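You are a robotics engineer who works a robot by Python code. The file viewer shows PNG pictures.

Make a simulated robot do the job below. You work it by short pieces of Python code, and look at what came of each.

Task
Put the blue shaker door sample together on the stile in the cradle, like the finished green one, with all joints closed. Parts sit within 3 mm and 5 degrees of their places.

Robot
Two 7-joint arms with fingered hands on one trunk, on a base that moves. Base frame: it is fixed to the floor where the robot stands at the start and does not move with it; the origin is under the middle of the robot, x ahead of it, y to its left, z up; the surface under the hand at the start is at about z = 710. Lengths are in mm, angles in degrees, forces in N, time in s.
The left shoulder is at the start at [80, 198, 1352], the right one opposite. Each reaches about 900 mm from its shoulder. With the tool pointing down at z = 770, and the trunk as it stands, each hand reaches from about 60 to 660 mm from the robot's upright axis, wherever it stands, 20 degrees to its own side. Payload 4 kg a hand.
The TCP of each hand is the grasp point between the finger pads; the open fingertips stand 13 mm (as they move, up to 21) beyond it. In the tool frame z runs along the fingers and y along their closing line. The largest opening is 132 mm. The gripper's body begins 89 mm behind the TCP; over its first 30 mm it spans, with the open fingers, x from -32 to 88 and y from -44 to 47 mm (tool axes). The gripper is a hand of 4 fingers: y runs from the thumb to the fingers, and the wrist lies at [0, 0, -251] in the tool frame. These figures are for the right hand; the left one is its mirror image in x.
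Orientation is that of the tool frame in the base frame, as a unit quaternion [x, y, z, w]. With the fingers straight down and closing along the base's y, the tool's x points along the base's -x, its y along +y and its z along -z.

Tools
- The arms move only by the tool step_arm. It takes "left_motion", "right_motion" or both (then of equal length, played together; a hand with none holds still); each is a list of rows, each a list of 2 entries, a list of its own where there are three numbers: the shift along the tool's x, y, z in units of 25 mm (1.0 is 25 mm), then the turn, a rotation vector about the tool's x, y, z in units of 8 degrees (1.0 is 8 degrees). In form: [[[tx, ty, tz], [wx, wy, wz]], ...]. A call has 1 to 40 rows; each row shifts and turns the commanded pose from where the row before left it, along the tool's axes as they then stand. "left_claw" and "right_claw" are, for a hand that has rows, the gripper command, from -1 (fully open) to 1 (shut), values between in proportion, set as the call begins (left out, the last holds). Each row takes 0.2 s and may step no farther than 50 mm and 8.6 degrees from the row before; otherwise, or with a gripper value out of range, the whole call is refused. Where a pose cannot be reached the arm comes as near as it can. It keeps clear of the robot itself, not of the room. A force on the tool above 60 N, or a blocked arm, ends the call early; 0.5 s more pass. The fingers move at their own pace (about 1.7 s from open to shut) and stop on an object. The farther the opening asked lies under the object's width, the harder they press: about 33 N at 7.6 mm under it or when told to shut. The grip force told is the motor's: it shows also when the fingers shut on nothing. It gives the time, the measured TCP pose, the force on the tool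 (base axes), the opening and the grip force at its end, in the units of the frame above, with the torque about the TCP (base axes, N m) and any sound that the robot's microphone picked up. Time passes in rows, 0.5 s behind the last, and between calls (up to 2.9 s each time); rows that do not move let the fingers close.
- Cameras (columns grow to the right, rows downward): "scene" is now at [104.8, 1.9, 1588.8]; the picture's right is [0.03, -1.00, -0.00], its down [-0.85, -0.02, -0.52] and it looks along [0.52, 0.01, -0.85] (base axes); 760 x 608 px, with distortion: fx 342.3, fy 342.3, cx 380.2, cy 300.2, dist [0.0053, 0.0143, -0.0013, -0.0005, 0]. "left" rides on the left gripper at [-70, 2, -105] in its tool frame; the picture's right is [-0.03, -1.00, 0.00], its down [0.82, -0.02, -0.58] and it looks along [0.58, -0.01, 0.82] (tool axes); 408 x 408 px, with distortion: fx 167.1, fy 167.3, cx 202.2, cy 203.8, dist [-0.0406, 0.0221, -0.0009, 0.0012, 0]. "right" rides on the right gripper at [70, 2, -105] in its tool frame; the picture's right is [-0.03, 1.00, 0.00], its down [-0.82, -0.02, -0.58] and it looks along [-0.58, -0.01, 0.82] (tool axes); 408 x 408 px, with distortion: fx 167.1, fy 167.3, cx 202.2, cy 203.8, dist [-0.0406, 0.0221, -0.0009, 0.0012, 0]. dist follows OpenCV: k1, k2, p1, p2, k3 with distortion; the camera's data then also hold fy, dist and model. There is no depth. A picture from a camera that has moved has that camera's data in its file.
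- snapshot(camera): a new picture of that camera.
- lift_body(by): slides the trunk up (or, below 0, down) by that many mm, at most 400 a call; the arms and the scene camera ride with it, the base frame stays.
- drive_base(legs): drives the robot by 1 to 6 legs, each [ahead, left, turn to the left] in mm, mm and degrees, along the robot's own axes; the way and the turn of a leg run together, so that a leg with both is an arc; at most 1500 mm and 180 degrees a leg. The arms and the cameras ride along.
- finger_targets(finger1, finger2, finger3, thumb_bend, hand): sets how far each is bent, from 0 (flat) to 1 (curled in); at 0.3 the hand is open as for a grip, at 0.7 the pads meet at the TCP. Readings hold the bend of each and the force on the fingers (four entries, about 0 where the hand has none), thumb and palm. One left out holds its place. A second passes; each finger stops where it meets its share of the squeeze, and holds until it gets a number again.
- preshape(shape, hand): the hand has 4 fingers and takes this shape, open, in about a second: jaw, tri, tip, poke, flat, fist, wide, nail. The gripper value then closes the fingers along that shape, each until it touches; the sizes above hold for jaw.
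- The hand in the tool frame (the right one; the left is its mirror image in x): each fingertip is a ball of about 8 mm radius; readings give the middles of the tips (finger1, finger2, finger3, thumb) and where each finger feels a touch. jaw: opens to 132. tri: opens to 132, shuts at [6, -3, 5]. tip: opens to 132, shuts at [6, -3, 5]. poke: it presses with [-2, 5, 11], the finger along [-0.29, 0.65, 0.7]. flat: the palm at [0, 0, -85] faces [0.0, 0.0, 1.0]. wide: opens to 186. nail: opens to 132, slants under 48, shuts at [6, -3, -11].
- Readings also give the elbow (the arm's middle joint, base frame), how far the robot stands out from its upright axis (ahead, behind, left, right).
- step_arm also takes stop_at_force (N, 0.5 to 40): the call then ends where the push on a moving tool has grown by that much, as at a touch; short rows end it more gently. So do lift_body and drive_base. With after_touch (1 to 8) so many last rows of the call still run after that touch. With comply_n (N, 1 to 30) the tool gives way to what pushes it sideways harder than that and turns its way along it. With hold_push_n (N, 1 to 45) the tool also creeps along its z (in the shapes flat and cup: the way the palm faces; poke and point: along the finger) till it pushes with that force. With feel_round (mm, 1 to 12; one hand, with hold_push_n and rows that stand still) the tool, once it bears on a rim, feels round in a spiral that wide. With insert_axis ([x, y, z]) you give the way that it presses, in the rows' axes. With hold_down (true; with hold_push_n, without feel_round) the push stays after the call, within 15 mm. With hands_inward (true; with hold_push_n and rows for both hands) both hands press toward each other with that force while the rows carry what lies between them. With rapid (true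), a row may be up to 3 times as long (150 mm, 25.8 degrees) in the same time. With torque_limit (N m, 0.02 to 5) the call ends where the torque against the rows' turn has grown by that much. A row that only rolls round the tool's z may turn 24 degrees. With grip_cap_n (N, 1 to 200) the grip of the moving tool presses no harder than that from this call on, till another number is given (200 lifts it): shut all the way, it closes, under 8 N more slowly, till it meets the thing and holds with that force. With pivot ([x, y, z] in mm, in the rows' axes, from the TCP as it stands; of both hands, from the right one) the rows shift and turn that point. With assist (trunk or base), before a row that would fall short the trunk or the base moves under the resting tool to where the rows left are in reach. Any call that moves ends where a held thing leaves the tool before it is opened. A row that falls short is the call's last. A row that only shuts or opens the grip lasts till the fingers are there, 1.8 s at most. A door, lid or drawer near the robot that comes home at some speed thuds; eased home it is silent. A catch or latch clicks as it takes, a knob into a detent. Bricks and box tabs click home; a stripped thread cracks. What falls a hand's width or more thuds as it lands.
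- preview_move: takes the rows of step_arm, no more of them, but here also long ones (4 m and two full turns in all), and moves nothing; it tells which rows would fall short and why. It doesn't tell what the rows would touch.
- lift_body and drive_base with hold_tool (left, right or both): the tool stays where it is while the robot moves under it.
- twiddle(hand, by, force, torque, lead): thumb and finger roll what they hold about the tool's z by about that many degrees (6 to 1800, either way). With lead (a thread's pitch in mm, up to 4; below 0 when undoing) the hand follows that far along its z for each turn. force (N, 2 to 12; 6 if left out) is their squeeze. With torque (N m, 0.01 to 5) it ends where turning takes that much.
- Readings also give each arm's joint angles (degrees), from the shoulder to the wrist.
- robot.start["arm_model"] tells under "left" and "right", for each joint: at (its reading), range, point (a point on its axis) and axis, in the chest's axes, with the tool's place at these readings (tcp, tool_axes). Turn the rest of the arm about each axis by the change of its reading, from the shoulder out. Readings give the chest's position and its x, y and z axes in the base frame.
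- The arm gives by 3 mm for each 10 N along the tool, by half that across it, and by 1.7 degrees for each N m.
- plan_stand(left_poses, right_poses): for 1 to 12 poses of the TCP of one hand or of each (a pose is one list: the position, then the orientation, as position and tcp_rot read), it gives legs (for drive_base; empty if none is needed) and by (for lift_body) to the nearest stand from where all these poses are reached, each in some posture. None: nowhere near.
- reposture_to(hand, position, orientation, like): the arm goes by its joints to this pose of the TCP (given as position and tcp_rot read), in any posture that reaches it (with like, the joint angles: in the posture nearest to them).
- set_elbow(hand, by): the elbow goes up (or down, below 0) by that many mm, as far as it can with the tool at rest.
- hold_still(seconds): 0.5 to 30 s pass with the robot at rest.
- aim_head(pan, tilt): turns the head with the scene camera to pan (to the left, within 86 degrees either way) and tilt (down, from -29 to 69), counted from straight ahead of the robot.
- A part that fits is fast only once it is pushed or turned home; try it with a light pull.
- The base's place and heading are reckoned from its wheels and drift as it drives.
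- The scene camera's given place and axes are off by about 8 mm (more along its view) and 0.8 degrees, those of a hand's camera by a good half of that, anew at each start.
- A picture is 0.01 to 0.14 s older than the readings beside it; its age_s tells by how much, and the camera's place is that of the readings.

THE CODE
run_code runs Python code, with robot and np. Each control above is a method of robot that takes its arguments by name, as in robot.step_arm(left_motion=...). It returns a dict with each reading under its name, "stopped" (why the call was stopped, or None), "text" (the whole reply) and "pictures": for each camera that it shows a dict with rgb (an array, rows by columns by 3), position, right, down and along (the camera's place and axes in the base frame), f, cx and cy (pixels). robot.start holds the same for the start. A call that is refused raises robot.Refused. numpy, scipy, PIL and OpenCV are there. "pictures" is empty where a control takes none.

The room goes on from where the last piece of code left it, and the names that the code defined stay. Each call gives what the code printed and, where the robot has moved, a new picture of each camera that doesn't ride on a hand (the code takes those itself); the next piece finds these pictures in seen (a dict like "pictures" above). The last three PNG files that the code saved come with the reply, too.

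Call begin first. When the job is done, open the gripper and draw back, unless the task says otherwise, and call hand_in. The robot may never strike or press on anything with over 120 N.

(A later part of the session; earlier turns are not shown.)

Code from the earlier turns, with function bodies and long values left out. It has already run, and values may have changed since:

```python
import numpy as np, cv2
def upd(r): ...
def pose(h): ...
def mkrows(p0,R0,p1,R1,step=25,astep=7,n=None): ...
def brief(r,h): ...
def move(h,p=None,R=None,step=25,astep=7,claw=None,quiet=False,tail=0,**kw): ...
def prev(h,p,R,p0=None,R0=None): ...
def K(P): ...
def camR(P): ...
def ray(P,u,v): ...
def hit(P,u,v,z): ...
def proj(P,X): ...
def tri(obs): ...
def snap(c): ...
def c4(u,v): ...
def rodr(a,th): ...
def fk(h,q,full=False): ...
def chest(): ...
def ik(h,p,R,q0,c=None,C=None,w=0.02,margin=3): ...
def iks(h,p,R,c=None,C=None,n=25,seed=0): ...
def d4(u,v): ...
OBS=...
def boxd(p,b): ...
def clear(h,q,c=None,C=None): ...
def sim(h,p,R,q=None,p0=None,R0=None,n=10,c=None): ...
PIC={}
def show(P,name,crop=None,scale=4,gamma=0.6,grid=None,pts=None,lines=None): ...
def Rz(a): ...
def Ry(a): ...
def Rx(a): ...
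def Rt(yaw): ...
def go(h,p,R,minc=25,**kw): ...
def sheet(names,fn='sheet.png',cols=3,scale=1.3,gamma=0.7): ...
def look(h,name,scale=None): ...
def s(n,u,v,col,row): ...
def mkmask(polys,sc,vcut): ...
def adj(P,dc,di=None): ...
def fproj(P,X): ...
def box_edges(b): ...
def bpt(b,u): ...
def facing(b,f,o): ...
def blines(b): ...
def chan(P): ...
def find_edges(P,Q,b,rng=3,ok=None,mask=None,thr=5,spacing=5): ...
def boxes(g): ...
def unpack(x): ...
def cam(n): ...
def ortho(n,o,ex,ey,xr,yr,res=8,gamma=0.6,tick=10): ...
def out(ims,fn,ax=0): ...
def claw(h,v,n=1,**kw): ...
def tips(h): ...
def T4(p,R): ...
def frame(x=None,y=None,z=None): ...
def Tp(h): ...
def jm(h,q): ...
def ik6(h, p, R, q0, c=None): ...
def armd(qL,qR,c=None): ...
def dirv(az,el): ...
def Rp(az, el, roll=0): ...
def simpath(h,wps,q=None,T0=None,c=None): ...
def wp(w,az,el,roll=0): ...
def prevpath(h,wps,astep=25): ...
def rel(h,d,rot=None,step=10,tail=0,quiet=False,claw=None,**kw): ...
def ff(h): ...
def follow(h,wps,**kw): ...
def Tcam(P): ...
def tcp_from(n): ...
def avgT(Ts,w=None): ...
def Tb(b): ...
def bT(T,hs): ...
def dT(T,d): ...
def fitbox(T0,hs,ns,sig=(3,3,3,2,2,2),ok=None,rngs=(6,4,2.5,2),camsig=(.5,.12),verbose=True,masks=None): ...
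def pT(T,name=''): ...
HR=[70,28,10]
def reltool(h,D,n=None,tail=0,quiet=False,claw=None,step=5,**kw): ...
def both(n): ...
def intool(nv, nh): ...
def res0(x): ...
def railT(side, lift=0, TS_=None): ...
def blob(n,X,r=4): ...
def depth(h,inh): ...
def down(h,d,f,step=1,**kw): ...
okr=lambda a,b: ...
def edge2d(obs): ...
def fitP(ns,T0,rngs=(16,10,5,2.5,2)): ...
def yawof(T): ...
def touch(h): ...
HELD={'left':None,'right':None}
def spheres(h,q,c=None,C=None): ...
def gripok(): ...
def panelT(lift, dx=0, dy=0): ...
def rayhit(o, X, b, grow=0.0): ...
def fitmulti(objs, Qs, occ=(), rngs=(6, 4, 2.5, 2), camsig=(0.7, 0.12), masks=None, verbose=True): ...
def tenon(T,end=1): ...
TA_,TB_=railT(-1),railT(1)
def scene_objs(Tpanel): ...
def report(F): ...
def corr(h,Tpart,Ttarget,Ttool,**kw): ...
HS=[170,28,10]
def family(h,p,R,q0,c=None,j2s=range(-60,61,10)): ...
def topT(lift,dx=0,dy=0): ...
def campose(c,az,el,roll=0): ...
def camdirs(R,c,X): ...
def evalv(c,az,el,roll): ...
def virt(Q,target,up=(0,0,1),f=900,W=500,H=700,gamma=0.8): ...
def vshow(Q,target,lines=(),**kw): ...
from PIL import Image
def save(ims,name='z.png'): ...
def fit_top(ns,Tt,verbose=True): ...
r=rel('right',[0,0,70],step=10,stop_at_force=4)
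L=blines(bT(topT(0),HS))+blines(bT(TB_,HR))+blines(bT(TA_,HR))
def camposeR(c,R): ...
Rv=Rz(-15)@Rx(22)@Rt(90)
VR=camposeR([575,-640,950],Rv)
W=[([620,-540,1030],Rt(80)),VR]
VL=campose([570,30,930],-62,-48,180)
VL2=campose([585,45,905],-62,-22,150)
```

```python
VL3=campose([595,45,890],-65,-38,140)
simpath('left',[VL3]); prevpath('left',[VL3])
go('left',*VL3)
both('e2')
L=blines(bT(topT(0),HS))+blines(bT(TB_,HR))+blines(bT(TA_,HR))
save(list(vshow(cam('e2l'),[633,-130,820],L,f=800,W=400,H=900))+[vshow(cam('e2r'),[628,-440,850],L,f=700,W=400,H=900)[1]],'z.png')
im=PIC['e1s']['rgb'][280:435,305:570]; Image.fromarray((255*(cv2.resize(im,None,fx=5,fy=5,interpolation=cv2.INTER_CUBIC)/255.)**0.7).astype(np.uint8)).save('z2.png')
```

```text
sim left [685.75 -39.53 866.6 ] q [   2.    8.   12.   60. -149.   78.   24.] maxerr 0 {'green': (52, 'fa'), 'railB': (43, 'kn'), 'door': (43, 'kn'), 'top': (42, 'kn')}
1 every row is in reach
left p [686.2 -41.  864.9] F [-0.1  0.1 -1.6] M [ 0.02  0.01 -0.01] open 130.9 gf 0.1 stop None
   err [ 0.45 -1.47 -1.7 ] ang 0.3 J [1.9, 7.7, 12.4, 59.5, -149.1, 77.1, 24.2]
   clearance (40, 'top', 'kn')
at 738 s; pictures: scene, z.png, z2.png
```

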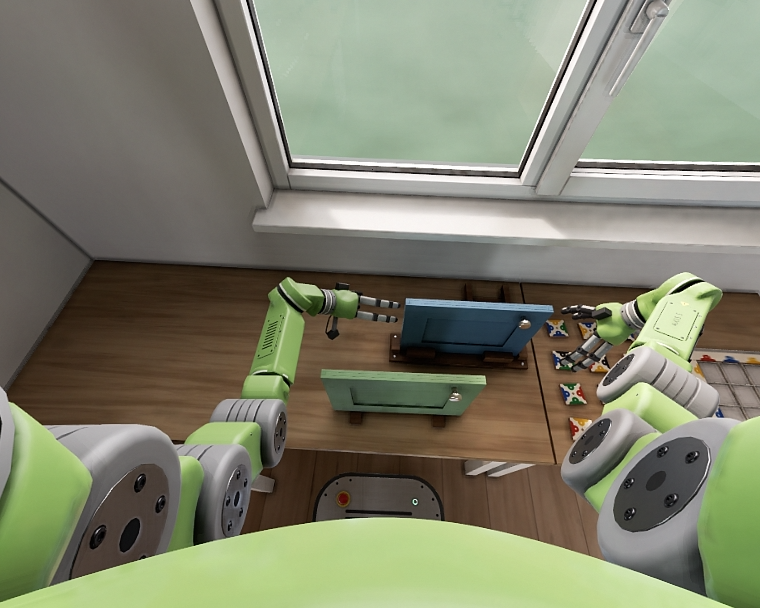

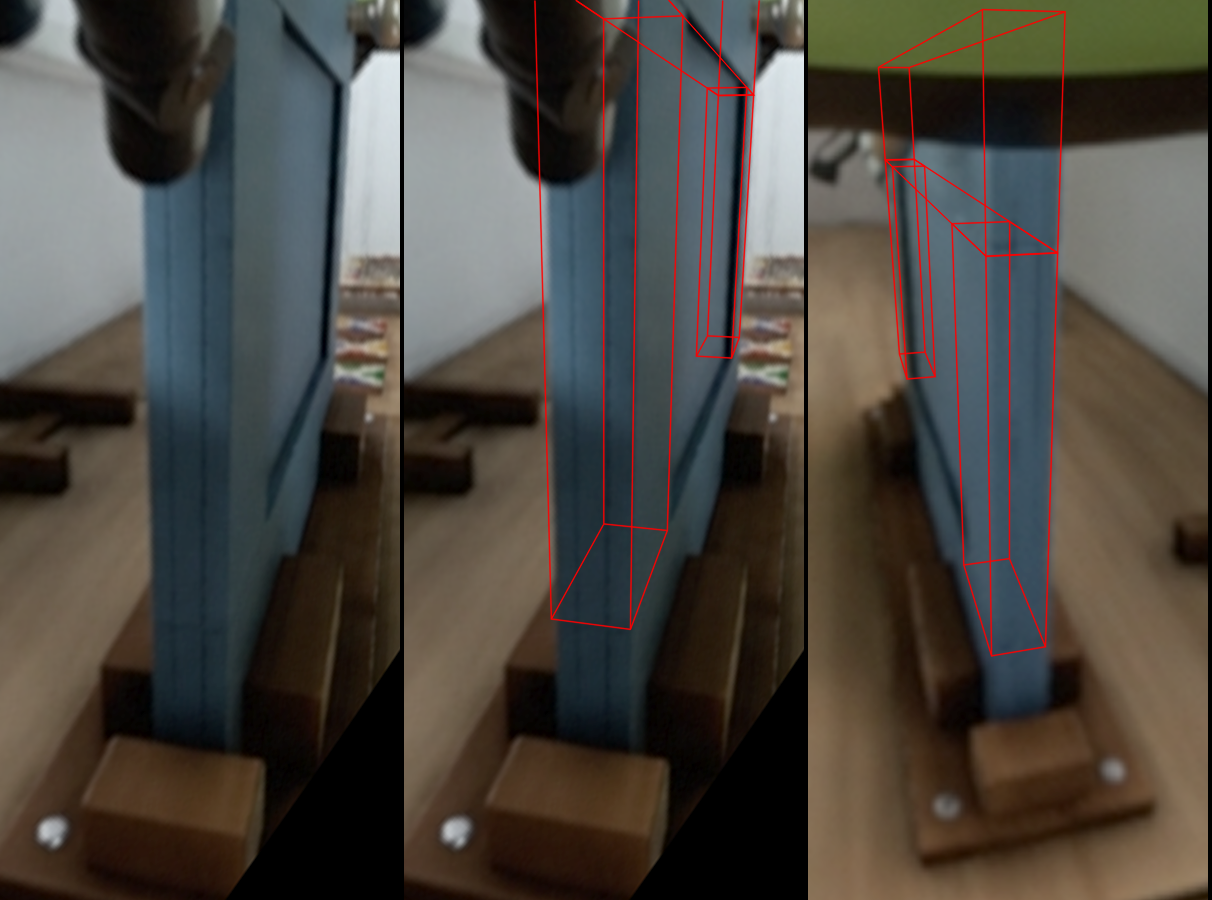

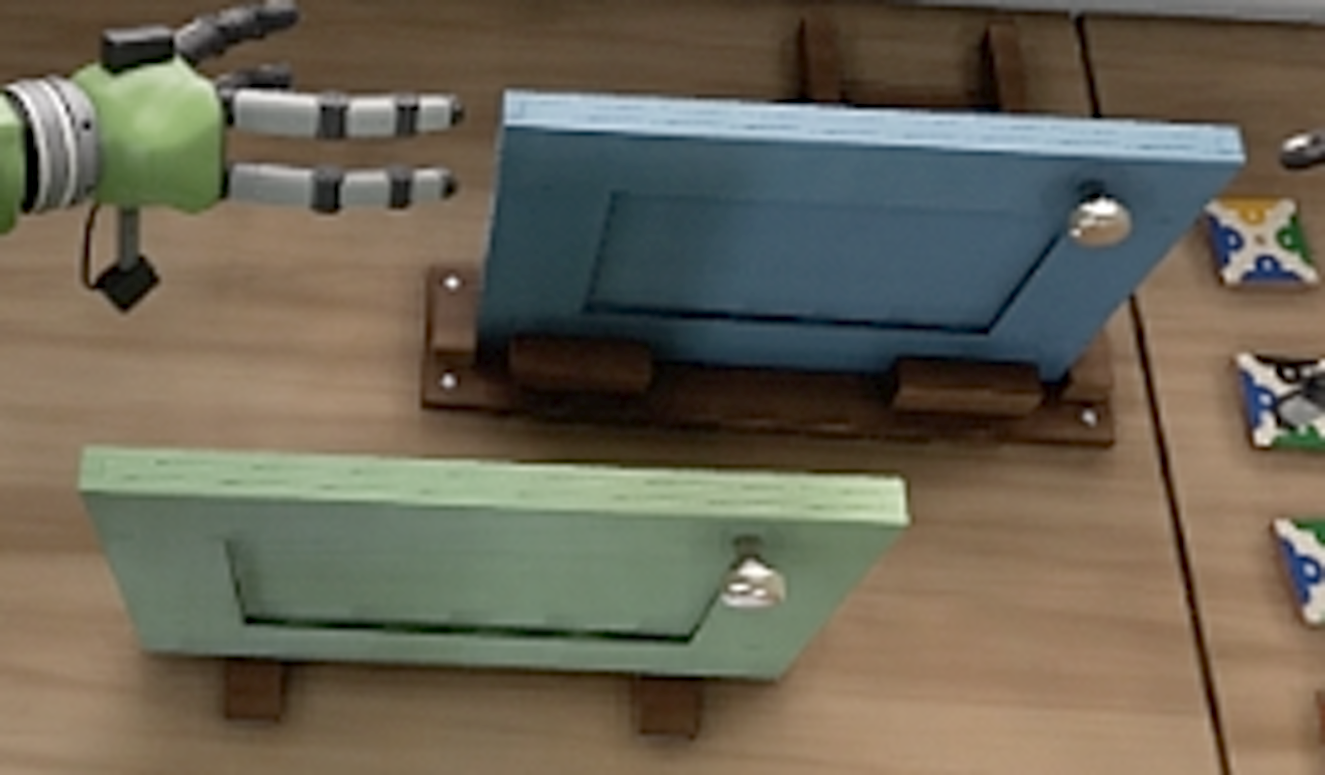

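```python
p,R=pose('left'); go('left',[670,60,930],Rp(-55,-20,135))
p,R=pose('right'); go('right',p+[0,-30,60],R); go('right',[600,-580,1020],Rt(70))
r=upd(robot.hold_still(seconds=2)); brief(r,'left'); brief(r,'right')
look('scene','fin')
im=PIC['fin']['rgb'][260:460,290:700]; Image.fromarray((255*(cv2.resize(im,None,fx=3.5,fy=3.5,interpolation=cv2.INTER_CUBIC)/255.)**0.7).astype(np.uint8)).save('z2.png')
```

```text
left p [670.4  59.6 929.8] F [-0.4  0.5 -0.1] M [ 0.    0.01 -0.01] open 130.9 gf 0.1 stop None
   err [ 0.4 -0.4 -0.2] ang 0.2 J [20.7, -1.4, 14.2, 68.1, -133.7, 87.3, 15.4]
right p [ 605.2 -568.6  938.7] F [-0.4  0.7 -0.1] M [ 0.01 -0.02  0.  ] open 131.3 gf 0.1 stop None
   err [ 1.7 -1.5  0.2] ang 0.0 J [45.3, 28.0, 32.5, 26.5, 158.1, 121.0, -70.9]
right p [ 599.2 -577.  1020.8] F [0.6 0.1 0.2] M [-0.02  0.02  0.  ] open 131.3 gf 0.0 stop None
   err [-0.8  3.   0.8] ang 0.4 J [37.2, 11.7, 56.6, 36.4, 131.2, 132.2, -65.8]
left p [670.6  59.8 930.1] F [-0.8 -0.5  0.4] M [0.01 0.03 0.  ] open 130.9 gf 0.0 stop None
right p [ 599.6 -577.3 1020.8] F [ 0.5  0.6 -0.9] M [ 0.01 -0.03  0.03] open 131.3 gf 0.0 stop None
at 744 s; pictures: scene, z2.png
```

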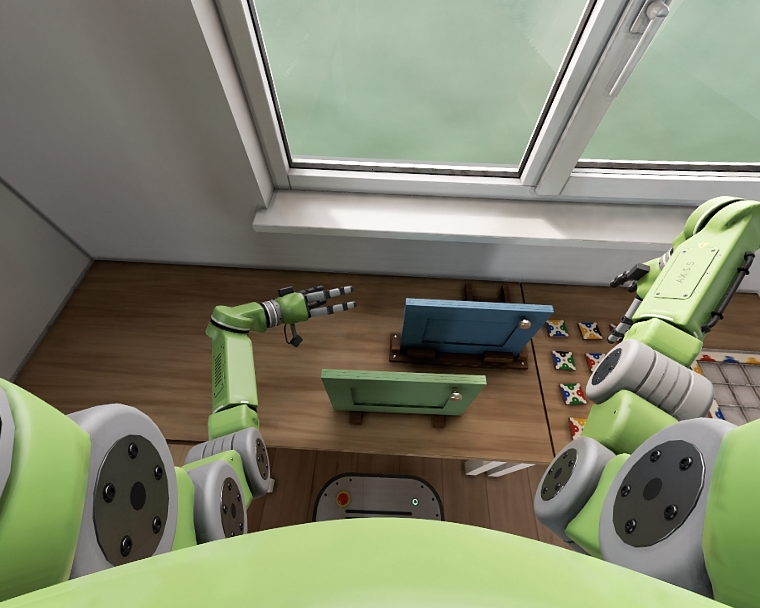

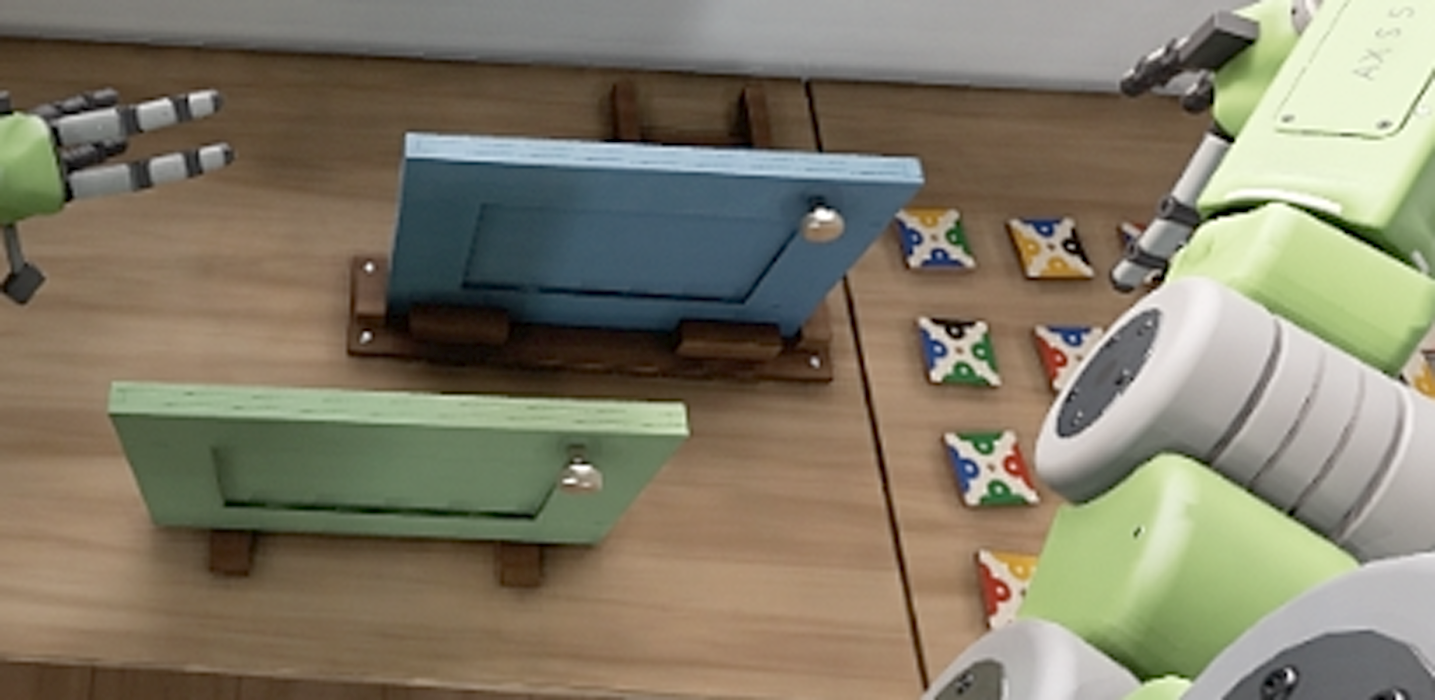

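Request:
hand_in()

```text
Handed in.
```

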